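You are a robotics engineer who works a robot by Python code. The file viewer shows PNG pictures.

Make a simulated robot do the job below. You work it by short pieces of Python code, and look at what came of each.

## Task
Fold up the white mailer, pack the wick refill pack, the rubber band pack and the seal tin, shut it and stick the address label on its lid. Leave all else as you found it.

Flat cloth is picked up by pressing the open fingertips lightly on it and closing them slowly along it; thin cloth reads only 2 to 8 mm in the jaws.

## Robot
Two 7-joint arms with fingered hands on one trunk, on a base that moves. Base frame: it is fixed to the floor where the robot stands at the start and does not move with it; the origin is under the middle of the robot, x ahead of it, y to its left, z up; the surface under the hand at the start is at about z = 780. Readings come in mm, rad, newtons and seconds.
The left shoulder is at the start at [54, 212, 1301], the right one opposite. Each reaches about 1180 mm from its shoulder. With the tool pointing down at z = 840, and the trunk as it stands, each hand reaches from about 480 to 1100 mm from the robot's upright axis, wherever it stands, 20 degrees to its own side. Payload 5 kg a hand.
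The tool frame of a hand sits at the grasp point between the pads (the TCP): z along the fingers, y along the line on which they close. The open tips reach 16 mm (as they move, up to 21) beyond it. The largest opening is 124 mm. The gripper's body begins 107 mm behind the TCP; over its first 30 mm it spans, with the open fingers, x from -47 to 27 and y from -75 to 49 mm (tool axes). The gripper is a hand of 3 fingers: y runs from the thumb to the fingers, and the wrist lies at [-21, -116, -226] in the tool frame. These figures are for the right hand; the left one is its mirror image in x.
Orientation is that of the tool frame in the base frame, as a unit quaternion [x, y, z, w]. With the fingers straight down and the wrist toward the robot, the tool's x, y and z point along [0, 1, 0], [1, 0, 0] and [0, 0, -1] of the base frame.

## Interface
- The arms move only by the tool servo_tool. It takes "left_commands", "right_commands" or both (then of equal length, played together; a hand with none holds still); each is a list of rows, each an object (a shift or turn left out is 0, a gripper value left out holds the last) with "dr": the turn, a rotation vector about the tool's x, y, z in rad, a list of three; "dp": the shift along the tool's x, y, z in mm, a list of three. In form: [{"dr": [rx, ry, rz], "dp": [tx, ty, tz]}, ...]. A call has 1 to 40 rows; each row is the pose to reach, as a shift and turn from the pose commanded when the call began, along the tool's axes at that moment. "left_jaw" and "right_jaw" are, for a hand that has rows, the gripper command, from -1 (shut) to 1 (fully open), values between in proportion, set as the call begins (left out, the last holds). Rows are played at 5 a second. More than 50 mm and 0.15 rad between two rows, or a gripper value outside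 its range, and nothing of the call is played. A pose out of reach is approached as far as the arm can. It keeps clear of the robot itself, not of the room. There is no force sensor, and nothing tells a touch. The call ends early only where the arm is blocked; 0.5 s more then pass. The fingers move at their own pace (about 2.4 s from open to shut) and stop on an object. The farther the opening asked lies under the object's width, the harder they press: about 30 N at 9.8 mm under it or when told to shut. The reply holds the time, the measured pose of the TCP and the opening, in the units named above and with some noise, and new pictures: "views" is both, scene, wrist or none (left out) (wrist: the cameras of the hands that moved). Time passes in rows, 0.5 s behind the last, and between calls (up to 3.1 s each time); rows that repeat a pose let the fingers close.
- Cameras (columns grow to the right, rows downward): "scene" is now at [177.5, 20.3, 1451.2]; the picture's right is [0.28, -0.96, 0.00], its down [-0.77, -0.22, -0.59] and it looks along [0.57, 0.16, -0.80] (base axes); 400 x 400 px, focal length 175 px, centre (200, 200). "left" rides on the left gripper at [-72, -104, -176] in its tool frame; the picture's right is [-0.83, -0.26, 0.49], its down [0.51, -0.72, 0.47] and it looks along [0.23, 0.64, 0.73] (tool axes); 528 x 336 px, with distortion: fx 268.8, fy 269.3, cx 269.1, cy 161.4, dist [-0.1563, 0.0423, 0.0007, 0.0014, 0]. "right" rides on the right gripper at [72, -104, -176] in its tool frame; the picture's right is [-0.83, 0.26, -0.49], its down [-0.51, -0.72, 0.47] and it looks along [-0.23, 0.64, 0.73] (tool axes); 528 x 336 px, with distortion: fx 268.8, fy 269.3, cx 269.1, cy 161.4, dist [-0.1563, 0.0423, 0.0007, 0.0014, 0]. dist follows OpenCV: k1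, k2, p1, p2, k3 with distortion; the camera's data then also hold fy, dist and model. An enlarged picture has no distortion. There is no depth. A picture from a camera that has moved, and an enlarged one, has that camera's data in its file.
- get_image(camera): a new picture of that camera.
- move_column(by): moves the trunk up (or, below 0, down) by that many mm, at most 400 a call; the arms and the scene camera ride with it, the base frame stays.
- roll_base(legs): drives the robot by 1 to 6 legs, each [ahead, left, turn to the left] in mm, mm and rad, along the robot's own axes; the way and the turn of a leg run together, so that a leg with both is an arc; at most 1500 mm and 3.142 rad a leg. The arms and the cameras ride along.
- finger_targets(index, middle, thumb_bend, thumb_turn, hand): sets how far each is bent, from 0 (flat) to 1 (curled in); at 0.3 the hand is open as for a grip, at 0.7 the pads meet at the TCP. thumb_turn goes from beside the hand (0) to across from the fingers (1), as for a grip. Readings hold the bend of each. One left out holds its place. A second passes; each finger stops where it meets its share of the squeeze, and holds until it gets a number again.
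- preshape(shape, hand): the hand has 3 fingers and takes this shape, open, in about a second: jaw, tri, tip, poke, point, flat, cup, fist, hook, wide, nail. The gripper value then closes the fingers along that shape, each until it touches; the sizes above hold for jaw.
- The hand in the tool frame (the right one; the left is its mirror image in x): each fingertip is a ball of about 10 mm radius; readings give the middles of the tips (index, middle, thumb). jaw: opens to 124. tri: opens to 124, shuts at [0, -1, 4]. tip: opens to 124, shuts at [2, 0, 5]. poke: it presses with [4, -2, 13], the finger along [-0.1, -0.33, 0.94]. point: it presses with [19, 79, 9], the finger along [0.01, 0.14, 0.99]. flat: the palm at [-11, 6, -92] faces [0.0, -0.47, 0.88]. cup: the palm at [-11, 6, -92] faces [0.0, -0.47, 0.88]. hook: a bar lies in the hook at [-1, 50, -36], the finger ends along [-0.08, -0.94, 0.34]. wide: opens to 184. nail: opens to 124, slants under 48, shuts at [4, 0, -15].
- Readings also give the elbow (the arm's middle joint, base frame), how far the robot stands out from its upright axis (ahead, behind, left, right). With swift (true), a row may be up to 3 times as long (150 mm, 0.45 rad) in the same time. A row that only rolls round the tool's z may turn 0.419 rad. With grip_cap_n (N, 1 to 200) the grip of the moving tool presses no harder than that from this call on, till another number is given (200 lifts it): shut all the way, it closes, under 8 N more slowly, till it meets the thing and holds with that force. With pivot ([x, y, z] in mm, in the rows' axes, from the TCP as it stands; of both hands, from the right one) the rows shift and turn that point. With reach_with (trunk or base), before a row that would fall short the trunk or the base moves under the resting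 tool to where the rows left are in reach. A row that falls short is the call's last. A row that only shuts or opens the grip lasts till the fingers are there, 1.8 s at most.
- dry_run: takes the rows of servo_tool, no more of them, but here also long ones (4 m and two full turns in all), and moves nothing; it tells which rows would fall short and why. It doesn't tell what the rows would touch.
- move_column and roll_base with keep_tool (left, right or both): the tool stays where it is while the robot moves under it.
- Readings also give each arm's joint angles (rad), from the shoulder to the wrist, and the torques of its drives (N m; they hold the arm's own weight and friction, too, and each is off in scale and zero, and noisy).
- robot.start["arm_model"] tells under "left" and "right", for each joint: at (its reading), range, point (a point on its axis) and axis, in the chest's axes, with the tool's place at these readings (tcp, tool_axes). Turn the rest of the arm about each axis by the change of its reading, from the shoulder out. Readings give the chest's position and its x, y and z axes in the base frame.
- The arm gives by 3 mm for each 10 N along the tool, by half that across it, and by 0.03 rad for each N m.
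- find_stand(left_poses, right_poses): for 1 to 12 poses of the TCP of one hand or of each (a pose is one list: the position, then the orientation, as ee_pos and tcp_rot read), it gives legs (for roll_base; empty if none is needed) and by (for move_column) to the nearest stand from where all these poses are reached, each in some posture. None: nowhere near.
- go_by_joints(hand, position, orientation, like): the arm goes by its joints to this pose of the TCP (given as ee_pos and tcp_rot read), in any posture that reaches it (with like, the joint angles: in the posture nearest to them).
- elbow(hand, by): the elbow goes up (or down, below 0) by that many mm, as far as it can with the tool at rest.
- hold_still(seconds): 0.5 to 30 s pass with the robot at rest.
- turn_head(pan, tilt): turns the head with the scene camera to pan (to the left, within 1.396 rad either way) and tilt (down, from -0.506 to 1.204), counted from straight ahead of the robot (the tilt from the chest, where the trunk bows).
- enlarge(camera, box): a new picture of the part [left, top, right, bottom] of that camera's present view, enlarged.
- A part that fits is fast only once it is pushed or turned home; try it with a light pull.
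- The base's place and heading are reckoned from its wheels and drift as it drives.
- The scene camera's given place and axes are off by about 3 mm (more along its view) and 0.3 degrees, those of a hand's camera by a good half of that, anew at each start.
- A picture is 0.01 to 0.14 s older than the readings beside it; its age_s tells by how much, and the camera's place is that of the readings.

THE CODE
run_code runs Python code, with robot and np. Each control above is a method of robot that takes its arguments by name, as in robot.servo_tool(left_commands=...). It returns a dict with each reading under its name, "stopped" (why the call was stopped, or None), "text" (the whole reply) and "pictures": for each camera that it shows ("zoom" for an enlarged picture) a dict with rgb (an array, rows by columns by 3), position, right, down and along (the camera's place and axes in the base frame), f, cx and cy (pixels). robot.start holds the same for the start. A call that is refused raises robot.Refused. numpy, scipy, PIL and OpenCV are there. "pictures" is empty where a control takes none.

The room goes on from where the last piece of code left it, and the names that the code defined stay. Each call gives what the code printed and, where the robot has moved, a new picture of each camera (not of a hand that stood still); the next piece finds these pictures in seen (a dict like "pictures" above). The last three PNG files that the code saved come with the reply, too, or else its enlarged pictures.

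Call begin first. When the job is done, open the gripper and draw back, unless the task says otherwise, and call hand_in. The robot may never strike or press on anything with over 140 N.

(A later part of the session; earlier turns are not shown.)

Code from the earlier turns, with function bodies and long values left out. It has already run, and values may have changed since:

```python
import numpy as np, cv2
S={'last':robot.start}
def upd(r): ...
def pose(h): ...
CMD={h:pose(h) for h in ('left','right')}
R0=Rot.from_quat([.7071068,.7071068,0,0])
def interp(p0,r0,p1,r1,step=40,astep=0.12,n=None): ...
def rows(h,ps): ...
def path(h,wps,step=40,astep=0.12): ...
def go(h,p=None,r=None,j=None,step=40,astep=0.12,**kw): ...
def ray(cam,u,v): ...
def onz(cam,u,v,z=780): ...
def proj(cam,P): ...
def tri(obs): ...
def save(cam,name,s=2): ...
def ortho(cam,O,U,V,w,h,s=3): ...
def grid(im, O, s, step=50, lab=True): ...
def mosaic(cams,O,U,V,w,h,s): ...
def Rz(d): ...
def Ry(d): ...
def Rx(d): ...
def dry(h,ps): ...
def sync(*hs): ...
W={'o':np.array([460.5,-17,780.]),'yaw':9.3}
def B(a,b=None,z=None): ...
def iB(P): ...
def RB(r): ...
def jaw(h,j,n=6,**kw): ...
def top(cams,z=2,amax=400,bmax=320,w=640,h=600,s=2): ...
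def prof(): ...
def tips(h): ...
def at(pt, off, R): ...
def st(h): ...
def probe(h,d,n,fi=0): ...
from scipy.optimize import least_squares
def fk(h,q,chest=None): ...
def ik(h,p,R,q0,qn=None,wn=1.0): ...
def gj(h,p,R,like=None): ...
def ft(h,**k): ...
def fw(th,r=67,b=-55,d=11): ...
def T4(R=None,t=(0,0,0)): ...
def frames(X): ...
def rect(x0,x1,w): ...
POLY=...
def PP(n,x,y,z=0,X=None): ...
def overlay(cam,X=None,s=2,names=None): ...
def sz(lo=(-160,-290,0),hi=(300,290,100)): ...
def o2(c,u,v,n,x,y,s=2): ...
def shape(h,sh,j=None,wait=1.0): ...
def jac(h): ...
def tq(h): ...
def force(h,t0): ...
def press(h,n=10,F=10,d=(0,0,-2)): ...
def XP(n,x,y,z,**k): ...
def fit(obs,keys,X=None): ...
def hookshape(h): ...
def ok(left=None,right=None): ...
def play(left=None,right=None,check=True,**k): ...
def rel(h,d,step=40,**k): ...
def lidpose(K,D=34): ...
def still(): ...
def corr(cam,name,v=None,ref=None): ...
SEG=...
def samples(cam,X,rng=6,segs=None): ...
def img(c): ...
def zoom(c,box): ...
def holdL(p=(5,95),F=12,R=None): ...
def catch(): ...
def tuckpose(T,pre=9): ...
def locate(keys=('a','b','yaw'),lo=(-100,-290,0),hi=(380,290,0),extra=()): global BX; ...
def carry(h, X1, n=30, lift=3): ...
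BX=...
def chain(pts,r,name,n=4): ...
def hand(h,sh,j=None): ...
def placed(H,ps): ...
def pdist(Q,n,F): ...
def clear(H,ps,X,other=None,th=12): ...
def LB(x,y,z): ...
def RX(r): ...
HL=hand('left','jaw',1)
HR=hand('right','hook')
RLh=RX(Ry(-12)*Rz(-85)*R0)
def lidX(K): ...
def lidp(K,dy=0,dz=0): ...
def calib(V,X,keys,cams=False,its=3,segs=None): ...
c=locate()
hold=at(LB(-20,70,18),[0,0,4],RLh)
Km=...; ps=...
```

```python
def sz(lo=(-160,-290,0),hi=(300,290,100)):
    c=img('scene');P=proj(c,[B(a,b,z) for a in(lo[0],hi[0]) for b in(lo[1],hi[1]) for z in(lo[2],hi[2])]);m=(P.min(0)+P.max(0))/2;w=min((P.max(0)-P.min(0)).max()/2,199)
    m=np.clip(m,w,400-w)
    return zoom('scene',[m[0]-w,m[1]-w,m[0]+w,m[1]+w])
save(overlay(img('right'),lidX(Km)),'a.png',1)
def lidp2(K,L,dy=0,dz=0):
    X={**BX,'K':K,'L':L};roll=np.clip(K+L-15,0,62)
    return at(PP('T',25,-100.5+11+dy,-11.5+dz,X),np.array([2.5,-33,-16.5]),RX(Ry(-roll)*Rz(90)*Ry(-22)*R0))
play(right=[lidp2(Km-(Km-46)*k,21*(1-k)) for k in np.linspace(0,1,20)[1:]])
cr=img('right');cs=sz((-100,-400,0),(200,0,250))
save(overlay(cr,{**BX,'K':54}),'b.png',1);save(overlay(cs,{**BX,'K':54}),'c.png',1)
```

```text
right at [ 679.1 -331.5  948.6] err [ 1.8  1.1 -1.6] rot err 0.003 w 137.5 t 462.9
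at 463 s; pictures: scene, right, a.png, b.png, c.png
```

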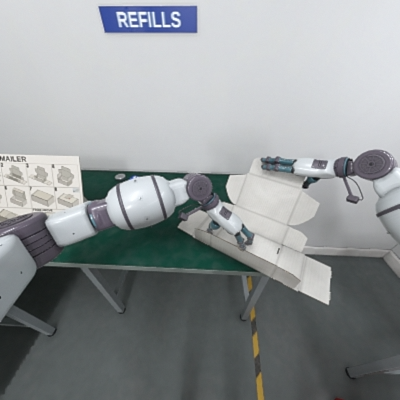

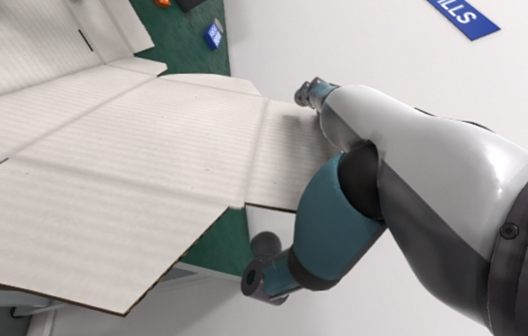

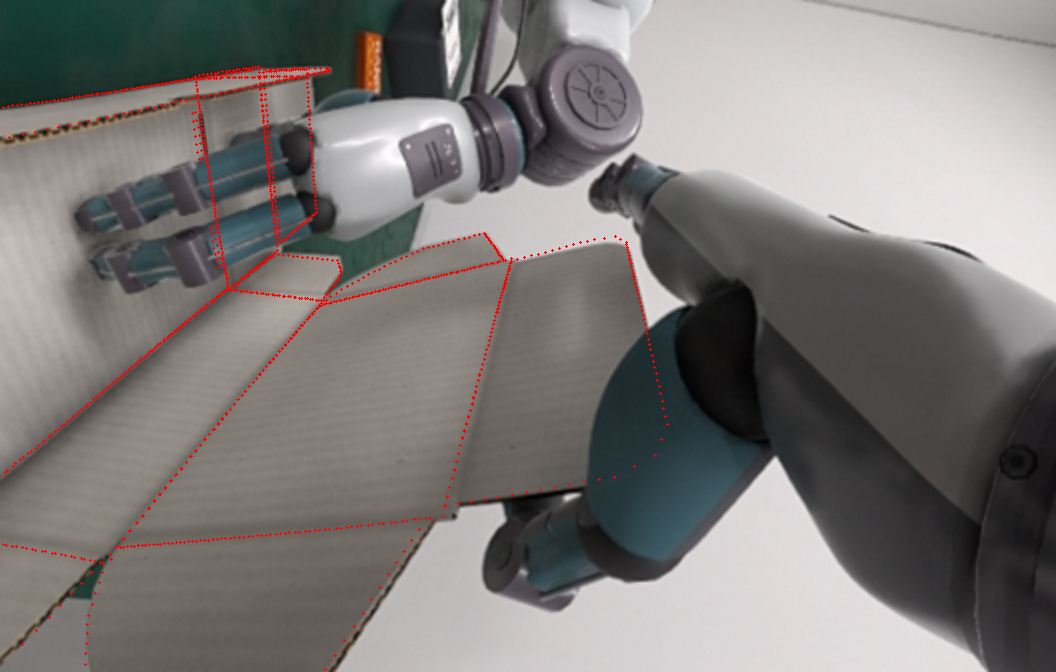

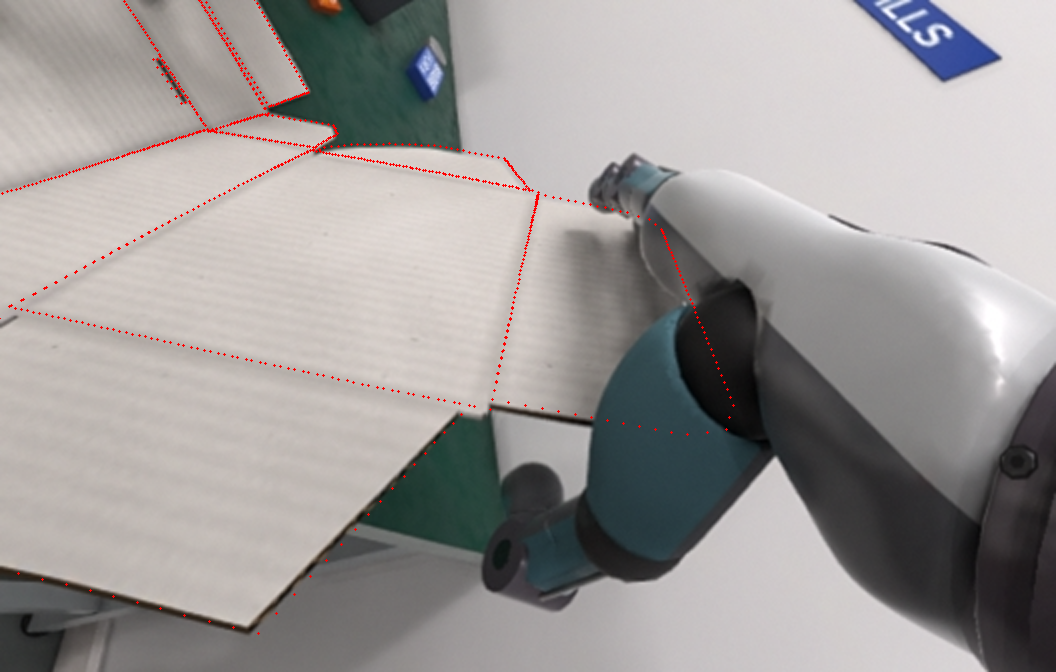

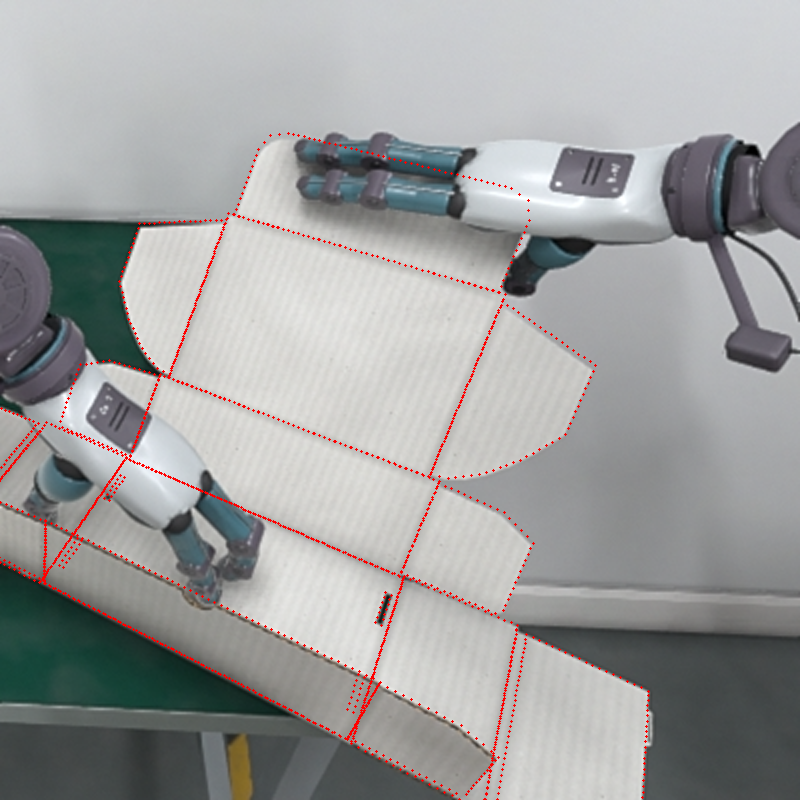

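```python
play(right=path('right',[lidp2(46,0,-50,0),lidp2(46,0,-130,0)],25))
BX.update(K=54,L=0)
def rest(h,ps): 
    q,e,m=ik(h,*ps,S['last'][h+'_joint angles'],wn=.3);return round(e,1),round(m,2)
def mind(H,ps,X,skip=('indextip',),panels=None):
    Q,r,N=placed(H,ps);F=frames(X);m=~np.isin(N,skip)
    d=min((pdist(Q[m],n,F)-r[m]).min() for n in (panels or POLY))
    on=(Q[:,0]+r>-125+.05*Q[:,1])&(Q[:,1]+r>-315-.055*Q[:,0])
    return min(d,np.where(on&m,Q[:,2]-r,99).min())
HP=hand('right','point');offP=np.array([20,84,-2.])
res=[]
for yaw in(90,105,120):
  for pit in(20,35,50,65):
    for roll in(0,20,40,60):
        Rr=RX(Ry(roll)*Rz(yaw)*Ry(-pit)*R0)
        ps=at(XP('K',66,-70,-11.5,K=54),offP,Rr)
        d=mind(HP,ps,BX,panels=['K','KR','L','DR','T','SR'])
        if d>0: res.append((round(d),yaw,pit,roll,rest('right',ps),rest('right',at(XP('K',66,-70,-11.5,K=128),offP,Rr))))
for x in sorted(res,reverse=True):print(x)
HL=hand('left','jaw',.6)
for roll in (0,15,25):
    h2=at(LB(0,222,14),[0,0,4],RX(Rx(-roll)*R0));print(roll,clear(HL,h2,{**BX,'K':130,'L':3},th=30),rest('left',h2))
```

```text
right at [ 627.  -451.3  949.2] err [ 0.   1.2 -1. ] rot err 0.002 w 137.5 t 466.8
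(5, 120, 35, 40, (np.float64(0.0), np.float64(0.16)), (np.float64(0.0), np.float64(0.35)))
(5, 105, 20, 60, (np.float64(0.0), np.float64(0.24)), (np.float64(0.0), np.float64(0.43)))
(4, 120, 65, 0, (np.float64(0.0), np.float64(0.15)), (np.float64(0.0), np.float64(0.33)))
(4, 120, 50, 20, (np.float64(0.0), np.float64(0.22)), (np.float64(0.0), np.float64(0.4)))
(4, 120, 20, 40, (np.float64(0.0), np.float64(0.07)), (np.float64(0.0), np.float64(0.26)))
(4, 105, 35, 60, (np.float64(0.0), np.float64(0.47)), (np.float64(0.0), np.float64(0.39)))
(3, 120, 35, 20, (np.float64(0.0), np.float64(0.23)), (np.float64(0.0), np.float64(0.41)))
(3, 105, 50, 40, (np.float64(0.0), np.float64(0.48)), (np.float64(0.0), np.float64(0.43)))
(3, 105, 35, 40, (np.float64(0.0), np.float64(0.5)), (np.float64(0.0), np.float64(0.52)))
(2, 120, 50, 0, (np.float64(0.0), np.float64(0.27)), (np.float64(0.0), np.float64(0.43)))
(2, 105, 65, 20, (np.float64(0.0), np.float64(0.48)), (np.float64(0.0), np.float64(0.44)))
(2, 105, 65, 0, (np.float64(0.0), np.float64(0.47)), (np.float64(0.0), np.float64(0.52)))
(2, 105, 20, 40, (np.float64(0.0), np.float64(0.36)), (np.float64(0.0), np.float64(0.53)))
(1, 120, 20, 20, (np.float64(0.0), np.float64(0.23)), (np.float64(0.0), np.float64(0.39)))
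(1, 105, 50, 20, (np.float64(0.0), np.float64(0.58)), (np.float64(0.0), np.float64(0.53)))
(0, 105, 35, 20, (np.float64(0.0), np.float64(0.57)), (np.float64(0.0), np.float64(0.64)))
(0, 90, 20, 60, (np.float64(0.0), np.float64(0.48)), (np.float64(0.0), np.float64(0.56)))
0 middletip/IL:1 indextip/IL:1 thumbtip/IL:3 middletip/table:3 indextip/table:3 thumbtip/table:5 indextip/PL:7 indextip/SL:12 thumbtip/PL:14 index/IL:15 middle/IL:16 index/PL:17 index/table:17 index/KL:18 middle/table:18 indextip/KL:20 thumbtip/SL:20 index/SL:21 thumbbase/DL:22 thumb/IL:24 cam/T:25 thumb/table:26 middletip/PL:27 thumb/PL:29 palm/DL:30 (np.float64(0.0), np.float64(0.67))
15 middletip/IL:-3 middletip/table:-1 indextip/IL:3 thumbtip/IL:3 indextip/table:5 thumbtip/table:5 indextip/PL:8 middle/IL:11 indextip/SL:13 middle/table:13 thumbtip/PL:14 index/IL:17 index/table:19 indextip/KL:20 thumbtip/SL:20 index/PL:21 index/KL:22 index/SL:24 thumb/IL:24 middletip/PL:25 thumb/table:26 (np.float64(0.0), np.float64(0.74))
25 middletip/IL:-5 middletip/table:-3 thumbtip/IL:3 indextip/IL:5 thumbtip/table:5 indextip/table:7 middle/IL:8 indextip/PL:10 middle/table:10 indextip/SL:14 thumbtip/PL:15 index/IL:17 index/table:19 thumbtip/SL:20 indextip/KL:21 thumb/IL:22 index/PL:23 middletip/PL:24 thumb/table:24 index/KL:25 index/SL:27 (np.float64(0.0), np.float64(0.8))
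at 467 s; pictures: scene, right
```

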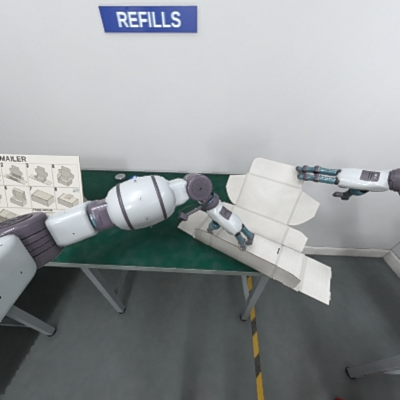

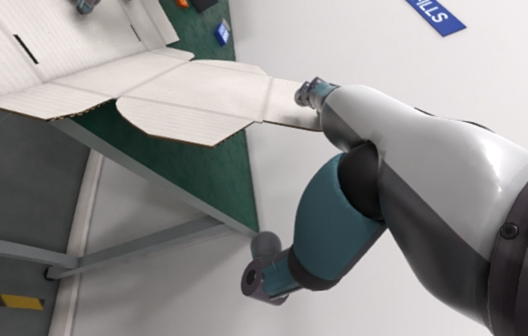

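```python
def chk(h,H,ps,X,other=None,th=3,every=1):
    for i,p in list(enumerate(ps))[::every]:
        s=clear(H,p,X(i) if callable(X) else X,other,th)
        if s:print(h,i,s)
h2=at(LB(0,225,19),[0,0,4],RX(Rx(-5)*R0))
ps=path('left',[(CMD['left'][0]+[0,0,130],None,25),(h2[0]+[0,0,130],h2[1])])
play(left=ps);jaw('left',.6,4)
play(left=path('left',[h2+(25,)]));press('left',10,22)
shape('right','point');offP=np.array(S['last']['right_fingertips'][0])
RK=RX(Ry(50)*Rz(105)*Ry(-35)*R0)
def kp(K,dz=0,dy=0): return at(XP('K',66,-70+dy,-11.5+dz,K=K),offP,RK)
ps=path('right',[kp(54,-30,-170),kp(54,-15,0)+(20,)])
chk('right',HP,ps,BX,th=8)
print(ok(right=ps))
```

```text
left at [546.7  23.9 930.6] err [ 0.1 -0.  -2.4] rot err 0.004 w 116.0 t 473.1
left at [547.   24.1 802.2] err [ 0.4  0.2 -0.8] rot err 0.004 w 98.1 t 476.3
cmd [94.1 28.  21. ] err [-0.7 -0.2 -0.4] tipz [17.4 16.  18.2] F [ 0.  -0.6 -2.1]
cmd [94.1 28.  19. ] err [-0.   0.4  2. ] tipz [18.  15.2 18.3] F [-0.1  0.3 -5.1]
cmd [94.1 28.  17. ] err [ 0.4 -0.2  3.5] tipz [17.7 14.9 17.7] F [ 2.7 -0.8 -7.5]
cmd [94.1 28.  15. ] err [-1.1 -1.3  4.4] tipz [16.8 14.5 16.3] F [ 2.2  0.7 -9.7]
cmd [94.1 28.  13. ] err [-0.7  0.2  6.3] tipz [16.9 15.2 16. ] F [  2.9  -0.5 -12.1]
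cmd [94.1 28.  11. ] err [-0.5  0.3  8.2] tipz [17.2 15.4 15.5] F [  1.9   0.4 -15.8]
cmd [94.1 28.   9. ] err [-0.5  0.3 10.5] tipz [17.8 14.4 13.2] F [  3.5  -0.7 -20.7]
cmd [94.1 28.   7. ] err [-0.3  0.1 12.1] tipz [15.2 15.1 13.8] F [  2.7  -1.3 -23.7]
right point [0.28, 1.0, 0.99, 0.87] [[19.4, 77.3, -0.5], [-14.0, -8.0, -69.8], [23.0, 36.8, -31.3]]
right 0 indextip/L:3 indextip/DR:4 indextip/T:6 index/DR:7
right 1 indextip/DR:-2 index/DR:-1
right 2 index/DR:-7 indextip/DR:-6 thumbtip/DR:7
right 3 index/DR:-8 indextip/DR:-6
right 4 index/DR:-8 indextip/DR:-4
right 5 index/DR:-2 indextip/DR:-1
right 6 indextip/DR:3 index/DR:5
True
at 484 s; pictures: scene, right, left
```

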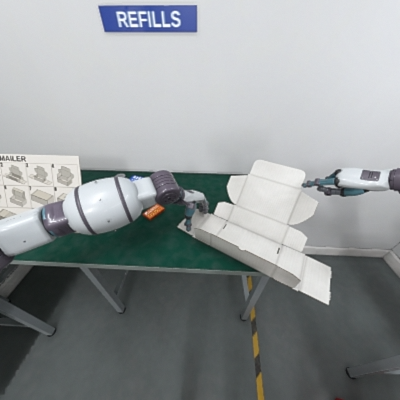

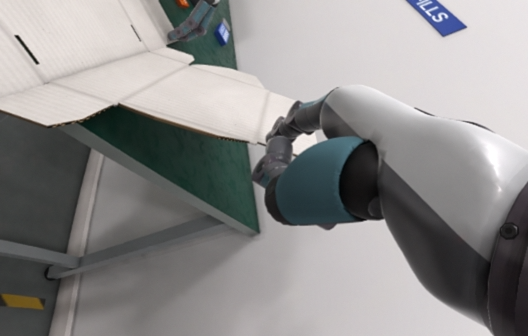

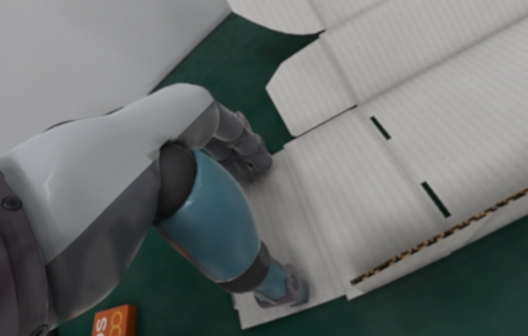

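```python
def rl(h,d): return (CMD[h][0]+Rz(W['yaw']+BX['yaw']).apply(d),CMD[h][1])
upd(robot.hold_still(seconds=.5));offP=np.array(S['last']['right_fingertips'][0]);print(offP)
ps=path('right',[rl('right',[0,-90,0]),kp(54,-30,-190),kp(54,-15,0)+(20,)])
chk('right',HP,ps,BX,th=8)
play(right=ps)
play(right=path('right',[kp(54)],6)+[kp(K) for K in np.arange(57,106,3)]);st('right')
cl=img('left');save(overlay(cl,{**BX,'K':105}),'a.png',1);save(overlay(sz((-100,-400,0),(200,0,250)),{**BX,'K':105}),'b.png',1)
```

```text
[19.4 77.3 -0.5]
right at [ 525.  -347.4  762.6] err [ 1.1  0.1 -0.6] rot err 0.002 w 118.9 t 490.2
right at [ 464.9 -322.8  791. ] err [ 2.  -1.  -1.1] rot err 0.006 w 0.0 t 494.7
right bend [0.28, 1.0, 1.0, 0.86] tips(tool) [[19.4, 78.7, 0.9], [-14.0, -8.0, -69.8], [22.8, 36.8, -32.8]] 
  tips(work) [[-2.1, -258.3, 66.8], [-16.8, -366.3, 25.0], [-22.3, -307.9, 60.9]] q [0.745, 0.81, -0.211, 1.41, 2.402, -1.389, -0.798]
at 495 s; pictures: scene, right, a.png, b.png
```

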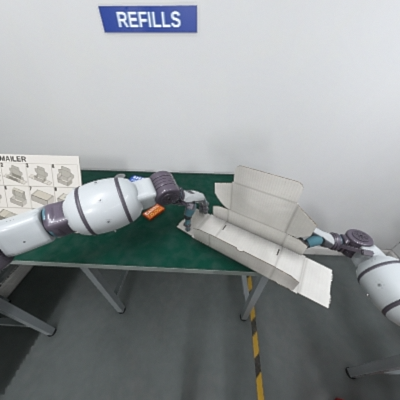

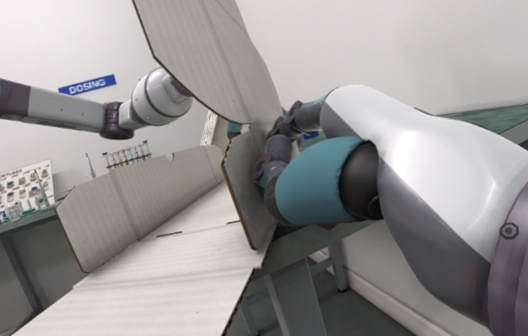

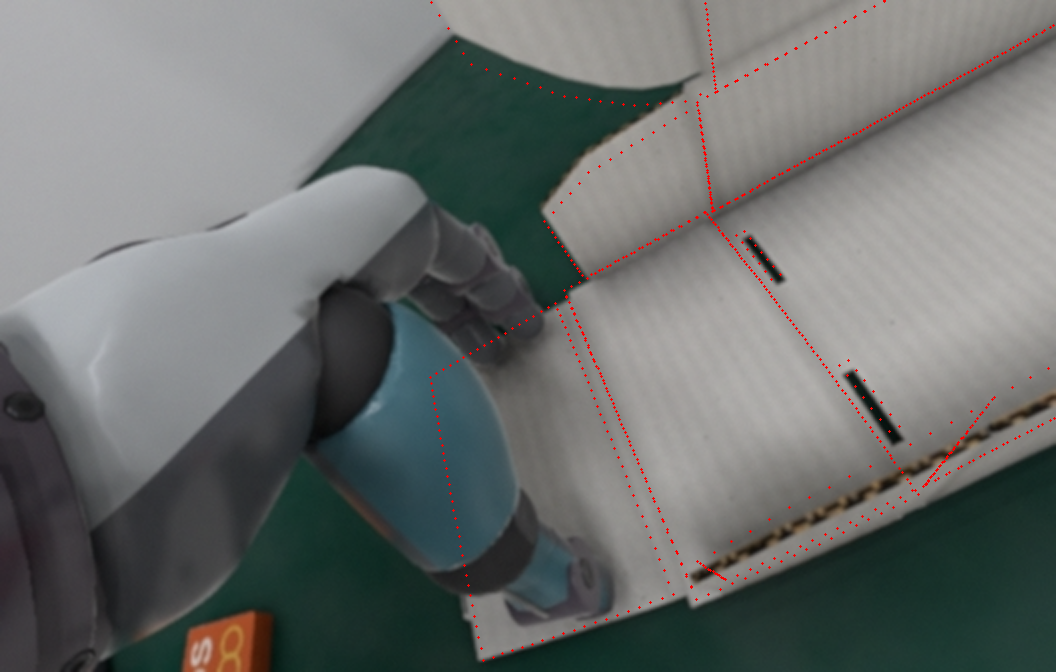

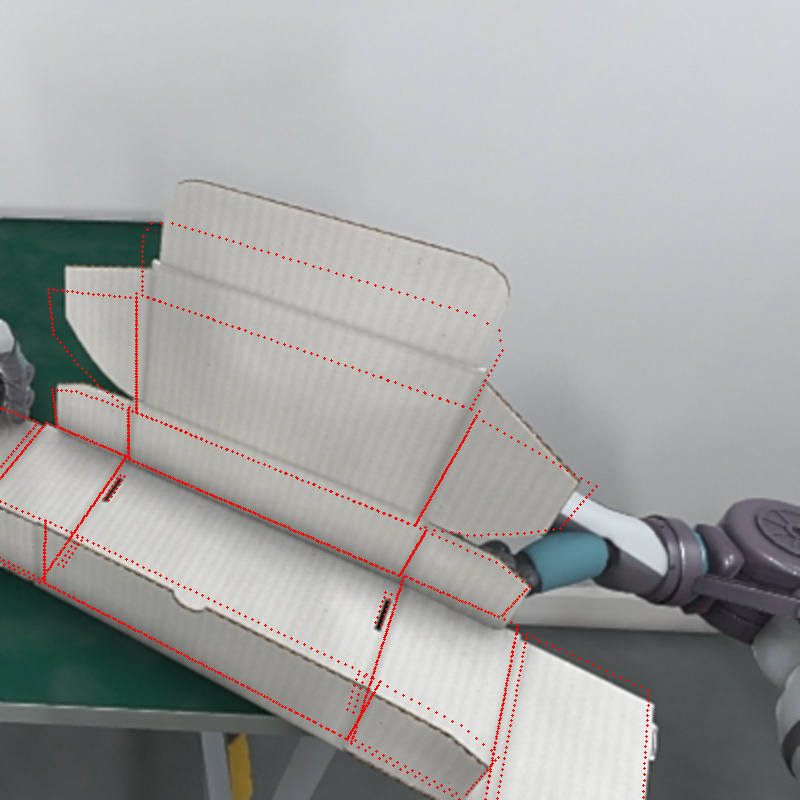

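```python
cs=sz((-100,-400,0),(200,0,250))
X=fit([o2(cl,748,238,'base',54,109),o2(cl,898,441,'base',-54,109),o2(cl,543,209,'KL',70,-61),o2(cl,695,577,'FL',70,61),o2(cs,387,599,'base',54,-109),o2(cs,652,704,'IR',76,68.5),o2(cs,66,266,'DL',69,-115),o2(cs,579,482,'DR',69,115),o2(cs,489,771,'FR',70,-61),o2(cs,529,588,'KR',70,61),o2(cs,484,371,'L',144.5,-105)],['a','b','yaw','K','L','F'],{**BX,'K':100})
```

```text
{'a': -30.4, 'b': -158.7, 'yaw': -33.3, 'K': 98.8, 'L': -1.2, 'F': 85.7} res [-1.6  0.2 -1.4  0.1 -1.1  1.8 -1.8  0.8 -0.8  1.2 -1.9  0.5 -2.2  1.9 11.  -7.8  0.3 -0.1  0.1  0.5  1.6  7.5]
at 495 s; pictures: 508_zoom.png
```

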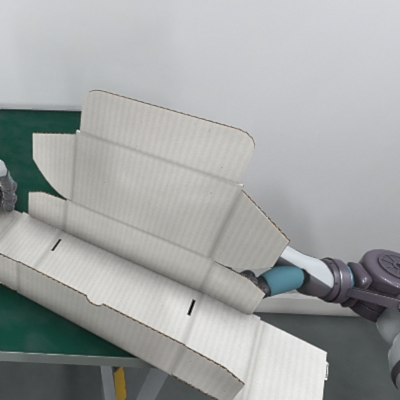

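```python
BX.update(a=-28.5,b=-160.5,yaw=-32.8)
play(right=[kp(K) for K in np.arange(104,129,3)]);st('right')
cl=img('left');save(overlay(cl,{**BX,'K':125}),'a.png',1)
play(right=[kp(K) for K in np.arange(124,69,-3)]);still()
cl2=img('left');save(overlay(cl2,{**BX,'K':87}),'b.png',1);cs=sz((-100,-400,0),(200,0,250));save(overlay(cs,{**BX,'K':87}),'c.png',1)
```

```text
right at [ 437.1 -311.2  784.8] err [ 2.  -1.1  0.3] rot err 0.004 w 0.0 t 496.9
right bend [0.28, 1.0, 1.0, 0.87] tips(tool) [[20.1, 76.5, 0.1], [-14.0, -8.0, -69.8], [23.2, 38.2, -33.7]] 
  tips(work) [[-29.6, -244.0, 60.4], [-42.2, -350.3, 18.8], [-46.9, -292.0, 56.1]] q [0.672, 0.813, -0.185, 1.489, 2.402, -1.354, -0.801]
right at [ 495.7 -335.6  781.8] err [ 1.1  0.4 -1.7] rot err 0.005 w 119.0 t 501.3
at 502 s; pictures: scene, right, a.png, b.png, c.png
```

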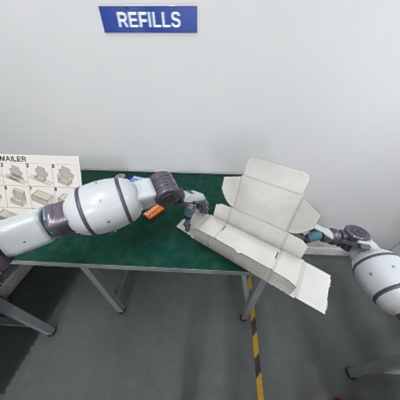

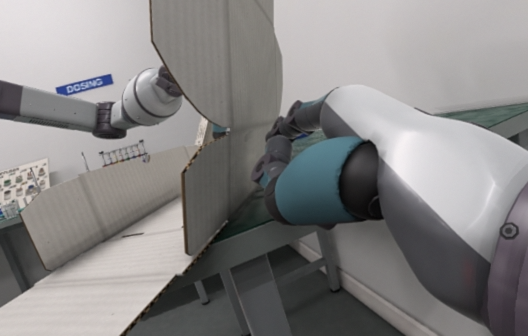

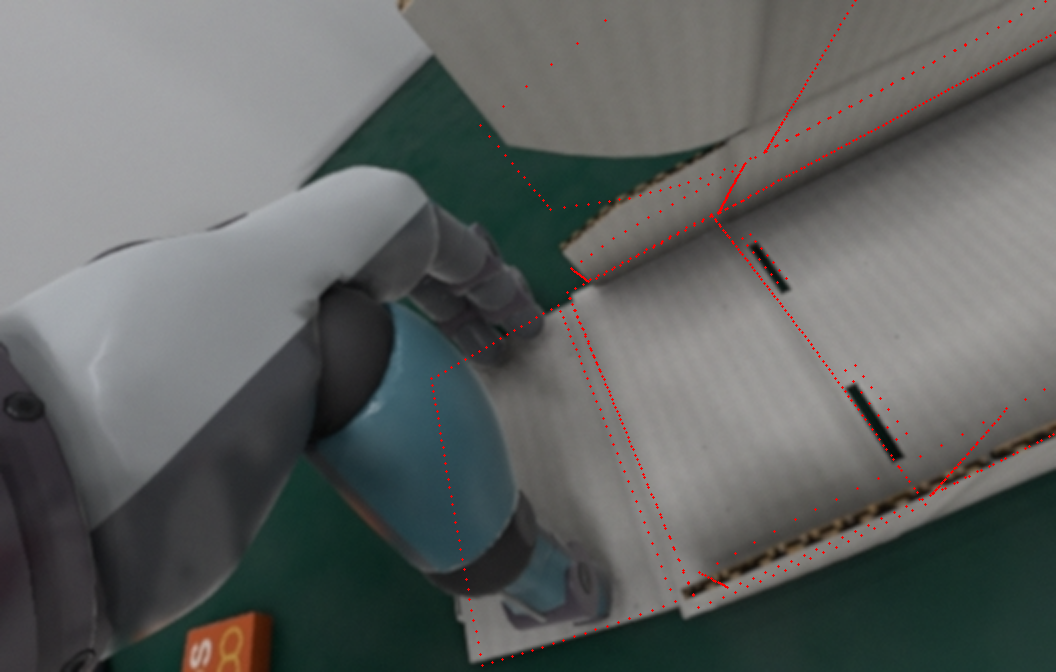

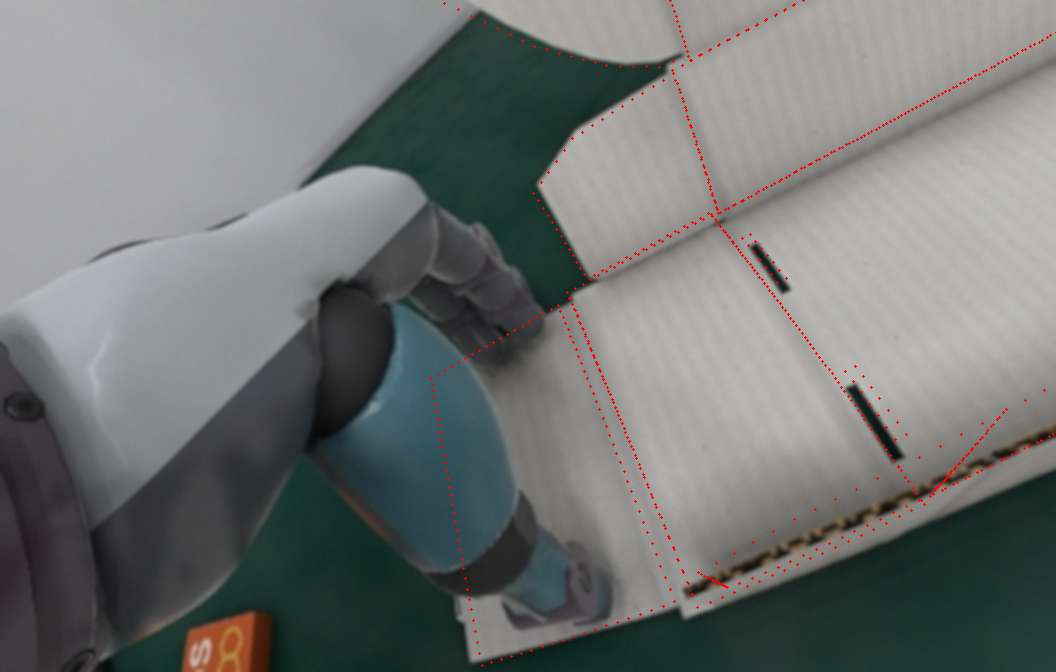

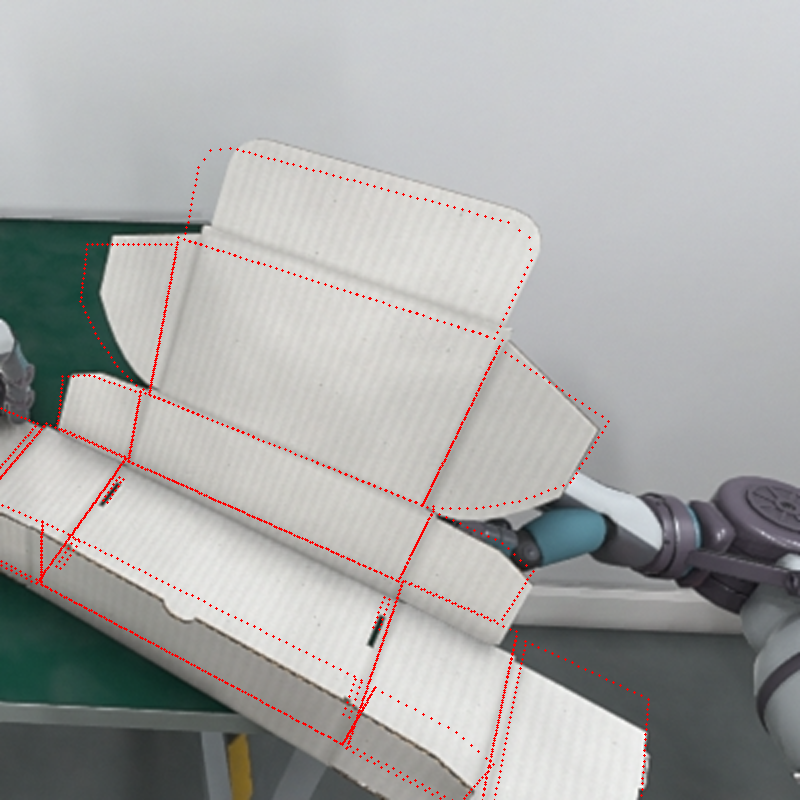

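```python
play(right=path('right',[rl('right',[40,0,0]),rl('right',[40,-190,20])],30))
play(right=path('right',[(B(60,-560,200),RB(Rz(55)*R0))]))
rel('left',[0,0,150],step=30)
shape('right','jaw')
cs=sz((-120,-400,0),(150,50,250));save(cs,'a.png',2);cr=img('right');save(cr,'b.png',2)
```

```text
right at [ 456.4 -524.9  802.3] err [ 0.8  1.3 -1.2] rot err 0.006 w 119.0 t 504.0
right at [ 610.6 -559.3  979.3] err [ 2.6  2.5 -0.7] rot err 0.006 w 119.0 t 507.1
left at [545.8  25.9 936.6] err [-0.8  2.  -0.4] rot err 0.003 w 98.2 t 508.6
right jaw [0.31, 0.3, 0.33, 0.97] [[9.5, 68.1, 5.3], [-16.8, 70.7, 5.0], [-0.1, -71.6, 2.1]]
at 511 s; pictures: scene, right, left, a.png, b.png
```

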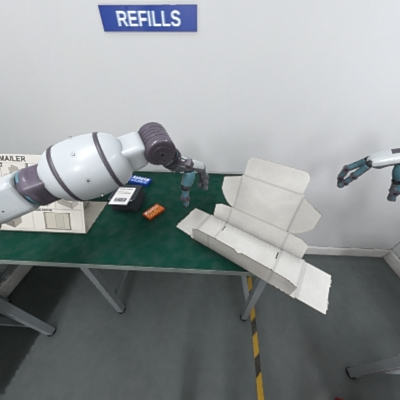

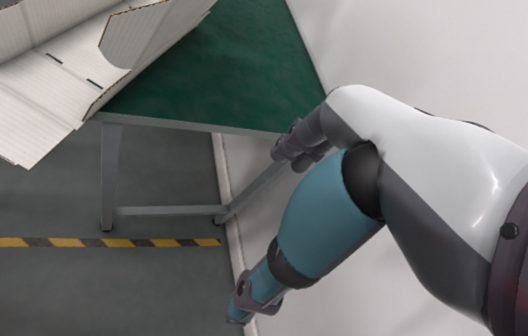

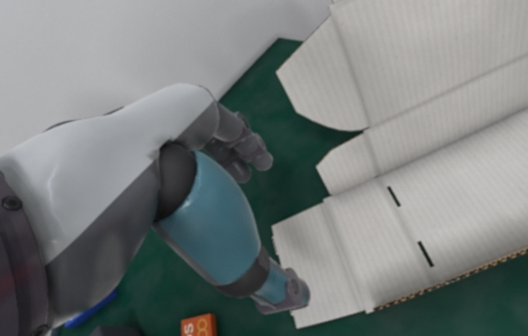

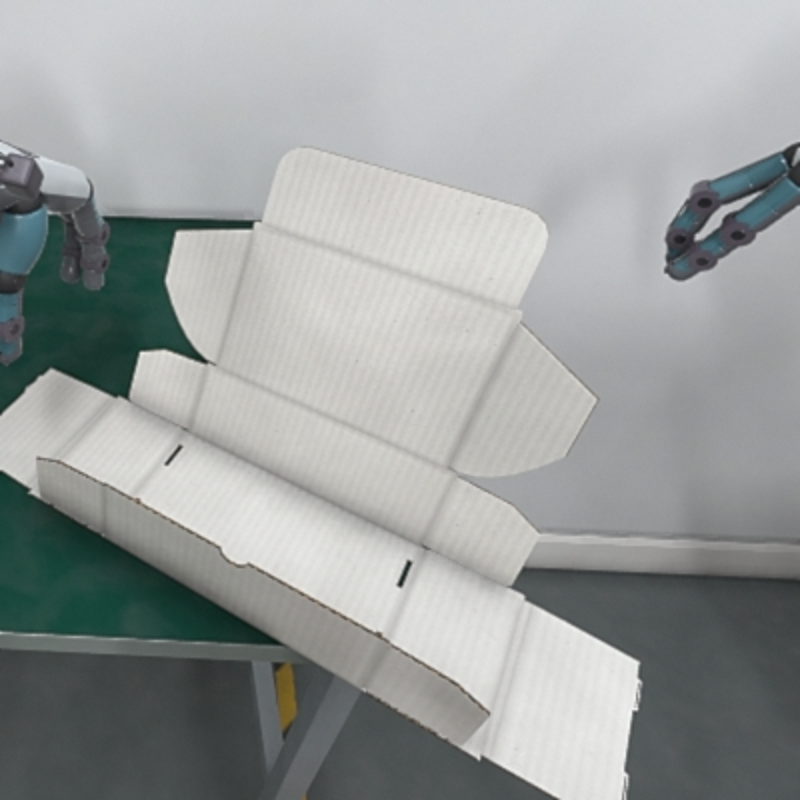

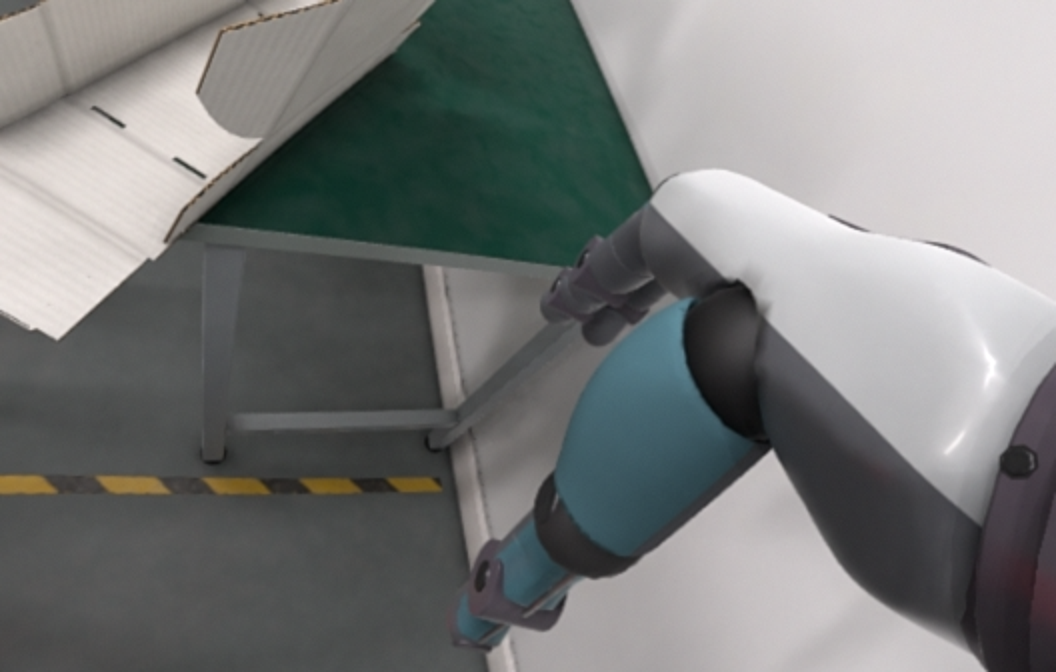

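```python
BX=fit([o2(cs,182,445,'base',54,109),o2(cs,409,561,'base',54,-109),o2(cs,401,587,'base',24,-109),o2(cs,639,662,'IR',76,68.5),o2(cs,51,368,'IL',76,-68.5),o2(cs,176,230,'DL',69,-115),o2(cs,598,399,'DR',69,115),o2(cs,490,714,'FR',70,-61),o2(cs,38,458,'FL',70,61),o2(cs,540,533,'KR',70,61),o2(cs,522,311,'L',144.5,-105),o2(cs,256,222,'L',144.5,105),o2(cr,93,108,'base',-54,-109),o2(cr,205,176,'base',54,-109),o2(cr,57,339,'IR',76,68.5),o2(cr,221,31,'DR',69,115)],['a','b','yaw','K','L','F','DL','DR'],{**BX,'K':80})
jaw('left',-.2,6)
def pinchF(h='left',y=-28):
    Rg=RX(R0);g=PP('F',55,y)
    ps=path(h,[at(g+[0,0,100],[0,0,0],Rg),at(g,[0,0,0],Rg)+(20,)])
    chk(h,hand(h,'jaw',-.2),ps,BX)
    play(**{h:ps});jaw(h,-1,8);print(S['last'][h+'_fingertips'])
pinchF()
carry('left',dict(a=0,b=-125,yaw=-18),18)
cs=sz((-120,-400,0),(150,200,250));save(overlay(cs),'a.png',1)
```

```text
{'a': -37.5, 'b': -152.4, 'yaw': -35.6, 'K': 69.0, 'L': 9.0, 'F': 85.5, 'DL': 3.9, 'DR': 24.1} res [-0.5  0.2  0.  -0.2 -1.5 -0.2  0.6 -0.7 -0.3 -0.  -0.5 -0.7  0.7 -1.1  0.3 -0.1 -1.6 -1.1  0.8 -2.3  0.6  0.2 -0.2 -0.6 -0.7 -0.3 -0.6  0.9 -1.1  0.3 -0.6
 -0.2]
left at [ 388.  -114.3  834.6] err [ 0.3  1.1 -1.2] rot err 0.004 w 49.5 t 518.4
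[[-11.2, 4.9, 3.7], [13.9, 6.3, 4.8], [-1.8, -12.0, 3.0]]
left at [ 405.5 -102.2  834.5] err [ 0.7  0.4 -1.3] rot err 0.002 w 0.0 t 526.4
at 526 s; pictures: scene, left, a.png
```

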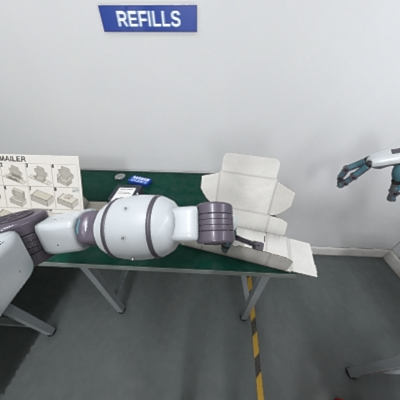

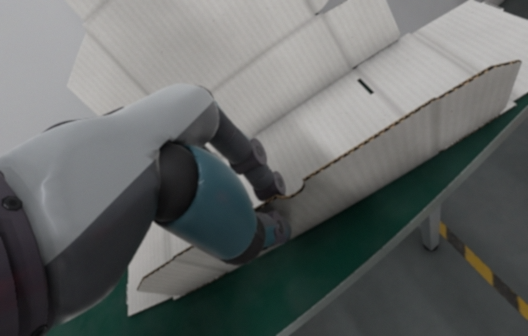

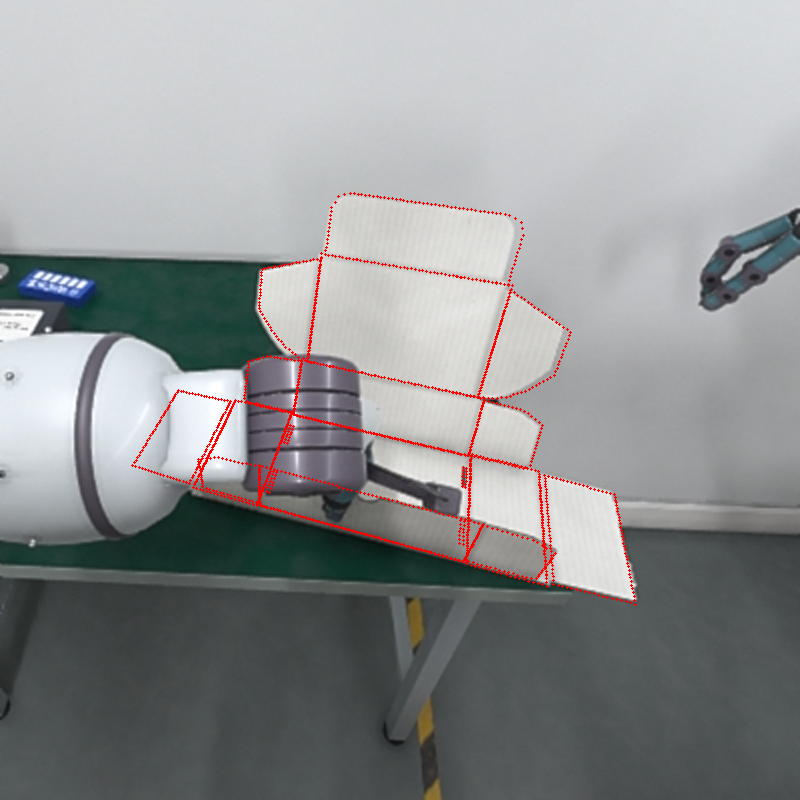

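```python
carry('left',dict(a=8,b=-105,yaw=-2),16)
jaw('left',-.3,6);rel('left',[0,0,90]);play(left=path('left',[(B(-20,150,170),RB(Rz(-20)*R0))]))
play(right=path('right',[(B(40,-430,170),RB(Rz(50)*R0))]));still()
cs=sz((-100,-380,0),(150,200,250));cl=img('left');cr=img('right')
BX=calib([('',cs),('',cl)],BX,['a','b','yaw'],segs=[s for s in SEG if s[0][0]=='I'])
save(overlay(cs),'a.png',1);save(overlay(cl),'b.png',1);save(overlay(cr),'c.png',1)
```

```text
left at [ 400.8 -104.7  834.2] err [-0.6 -1.3 -1.6] rot err 0.003 w 0.0 t 532.0
left at [ 401.2 -102.2  925.1] err [-0.2  1.2 -0.7] rot err 0.004 w 43.5 t 535.9
left at [414.6 125.8 948.3] err [ 0.3 -0.1 -1.7] rot err 0.004 w 43.5 t 537.7
right at [ 569.7 -436.9  949.2] err [ 2.5 -0.1 -0.8] rot err 0.003 w 117.6 t 539.7
{'a': 2.5, 'b': -105.1, 'yaw': -0.5} [22, 20] rms 0.31
at 540 s; pictures: scene, right, left, a.png, b.png, c.png
```

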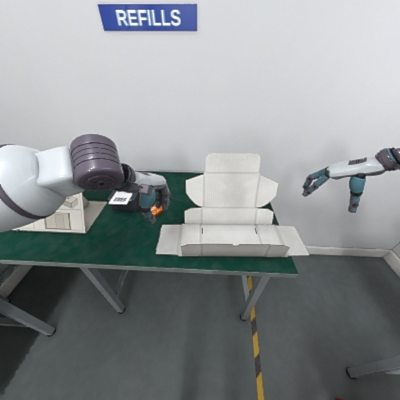

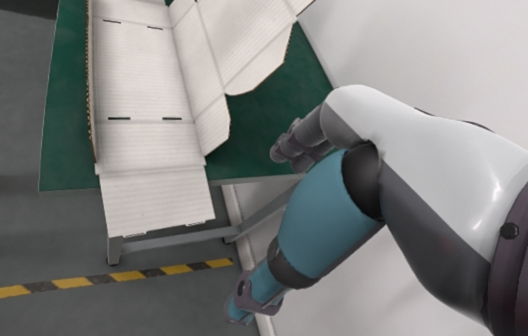

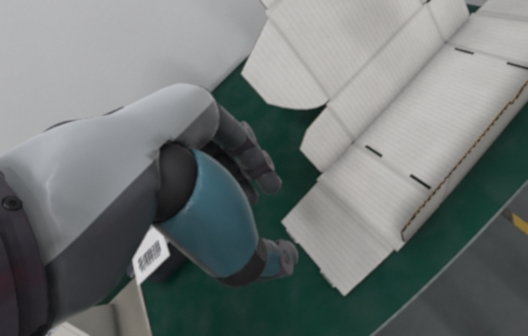

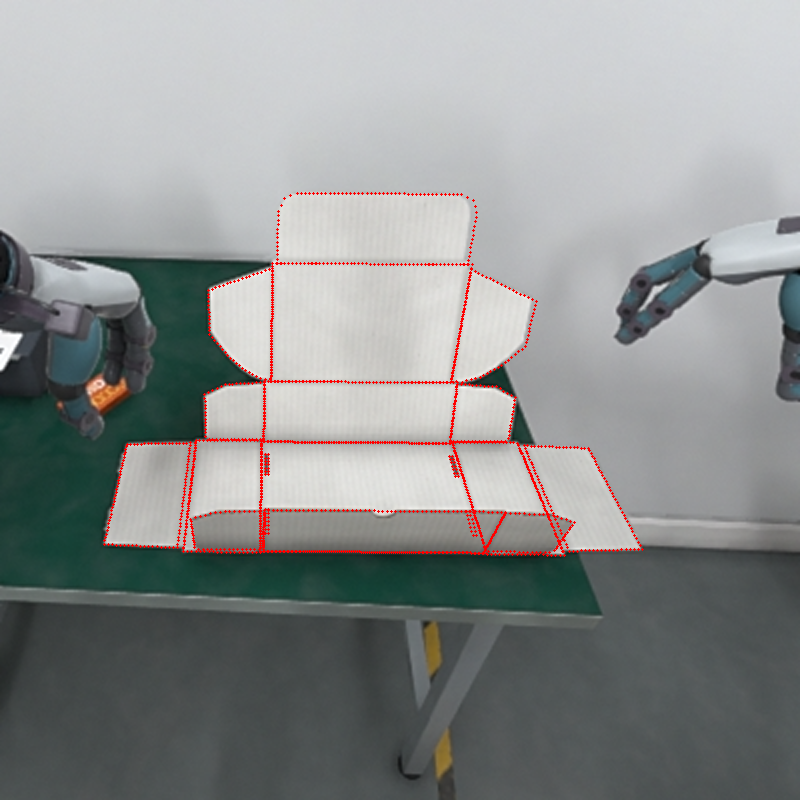

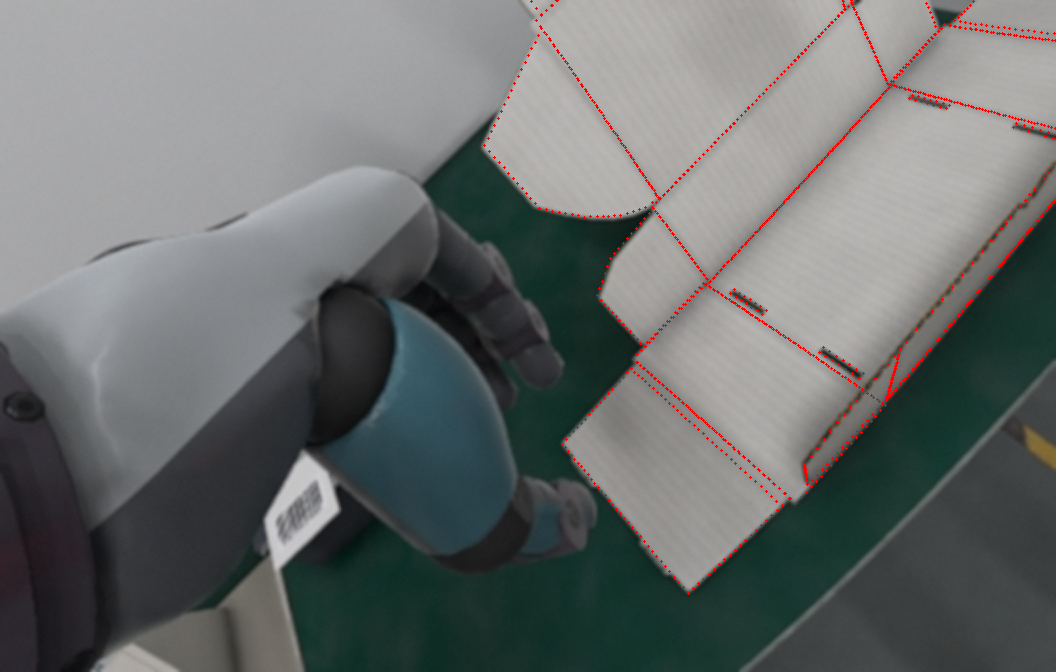

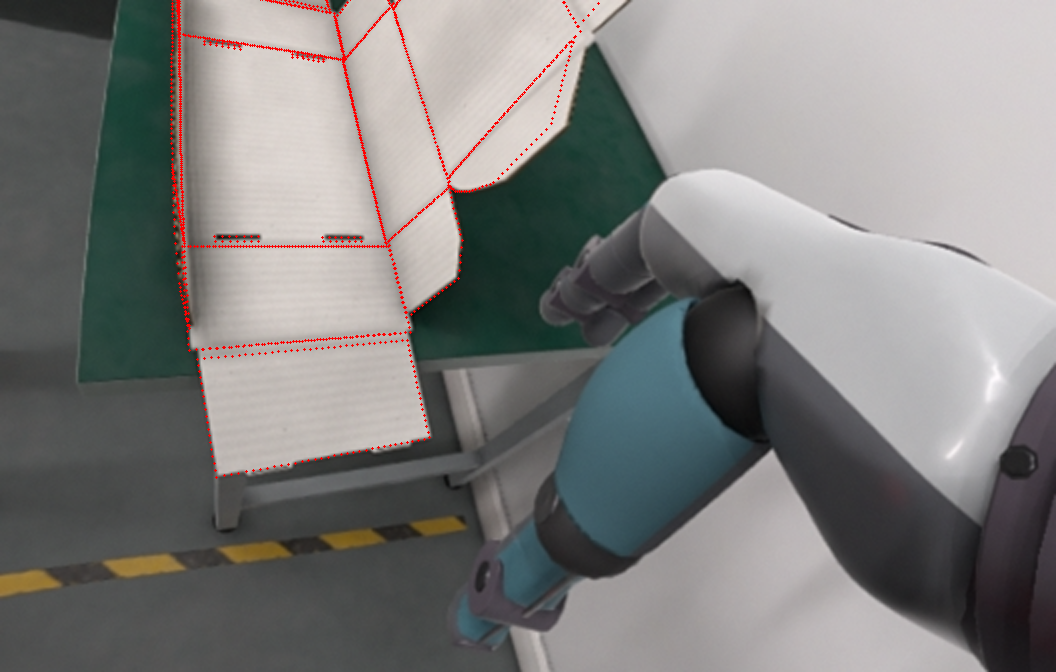

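```python
BX.update(L=7.5,DR=20)
offP=np.array([19.4,77.3,-.5]);HP=(HP[0]+np.where((HP[2]=='indextip')[:,None],[0,-5,1.5],0),HP[1],HP[2])
res=[]
for yaw in(105,120,135):
  for pit in(10,25,40):
    for roll in(0,15,30,45):
        Rr=RX(Ry(roll)*Rz(yaw)*Ry(-pit)*R0)
        ps=at(XP('K',64,50,-11.5,K=69),offP,Rr);Q,r,N=placed(HP,ps);F=frames(BX)
        d=min((pdist(Q,n,F)-r).min() for n in('KR','DR'));dl=(pdist(Q,'L',F)-r)[N!='indextip'].min();dk=(pdist(Q,'K',F)-r)[N!='indextip'].min()
        ps2=at(XP('K',64,50,-11.5,K=130),offP,Rr);dt=min((placed(HP,p)[0][:,2]-r).min() for p in(ps,ps2))
        if min(d,dl,dk,dt)>2: res.append((round(min(d,dl,dt)),round(d),round(dl),round(dk),round(dt),yaw,pit,roll,[float(x) for x in rest('right',ps)+rest('right',ps2)]))
for x in sorted(res,reverse=True):print(x)
```

```text
(5, 75, 5, 4, 15, 120, 10, 45, [50.2, 0.01, 5.1, 0.01])
(5, 35, 5, 5, 10, 105, 25, 45, [0.0, 0.01, 0.0, 0.08])
(4, 104, 5, 4, 4, 135, 10, 45, [91.1, 0.01, 48.1, 0.01])
(4, 49, 4, 4, 25, 105, 10, 45, [8.0, 0.01, 0.0, 0.01])
(3, 64, 3, 3, 14, 120, 25, 30, [24.6, 0.01, 0.0, 0.01])
at 540 s; pictures: none, as the robot has not moved
```

```python
res=[]
for yb in(20,):
 for yaw in(90,98,105):
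  for pit in(15,25,35,45):
    for roll in(35,45,55):
        Rr=RX(Ry(roll)*Rz(yaw)*Ry(-pit)*R0)
        ps=at(XP('K',66,yb,-11.5,K=69),offP,Rr);Q,r,N=placed(HP,ps);F=frames(BX)
        d=min((pdist(Q,n,F)-r).min() for n in('KR','DR'));dl=(pdist(Q,'L',F)-r)[N!='indextip'].min();dk=(pdist(Q,'K',F)-r)[N!='indextip'].min()
        ps2=at(XP('K',66,yb,-11.5,K=130),offP,Rr);dt=min((placed(HP,p)[0][:,2]-r).min() for p in(ps,ps2))
        if min(d,dl,dk,dt)>1: res.append((round(d),round(dl),round(dk),round(dt),yaw,pit,roll,[float(x) for x in rest('right',ps)+rest('right',ps2)]))
for x in sorted(res,reverse=True):print(x)
```

```text
(35, 6, 6, 14, 105, 15, 55, [24.0, 0.01, 0.0, 0.01])
(32, 4, 4, 22, 105, 15, 45, [7.4, 0.01, 0.0, 0.01])
(28, 2, 2, 31, 105, 15, 35, [0.0, 0.01, 0.0, 0.05])
(24, 5, 5, 12, 105, 25, 45, [0.0, 0.01, 0.0, 0.05])
(23, 6, 6, 21, 98, 15, 55, [3.2, 0.01, 0.0, 0.01])
(22, 3, 3, 19, 105, 25, 35, [0.0, 0.01, 0.0, 0.1])
(19, 4, 4, 28, 98, 15, 45, [0.0, 0.01, 0.0, 0.06])
(18, 3, 3, 3, 105, 35, 35, [0.0, 0.04, 0.0, 0.16])
(14, 2, 2, 35, 98, 15, 35, [0.0, 0.06, 0.0, 0.15])
(11, 6, 6, 29, 90, 15, 55, [0.0, 0.01, 0.0, 0.08])
(11, 6, 6, 13, 98, 25, 55, [0.0, 0.01, 0.0, 0.11])
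(10, 4, 4, 18, 98, 25, 45, [0.0, 0.05, 0.0, 0.16])
(7, 2, 2, 24, 98, 25, 35, [0.0, 0.13, 0.0, 0.22])
(5, 4, 4, 35, 90, 15, 45, [0.0, 0.08, 0.0, 0.17])
(3, 3, 2, 13, 98, 35, 35, [0.0, 0.19, 0.0, 0.3])
at 540 s; pictures: none, as the robot has not moved
```

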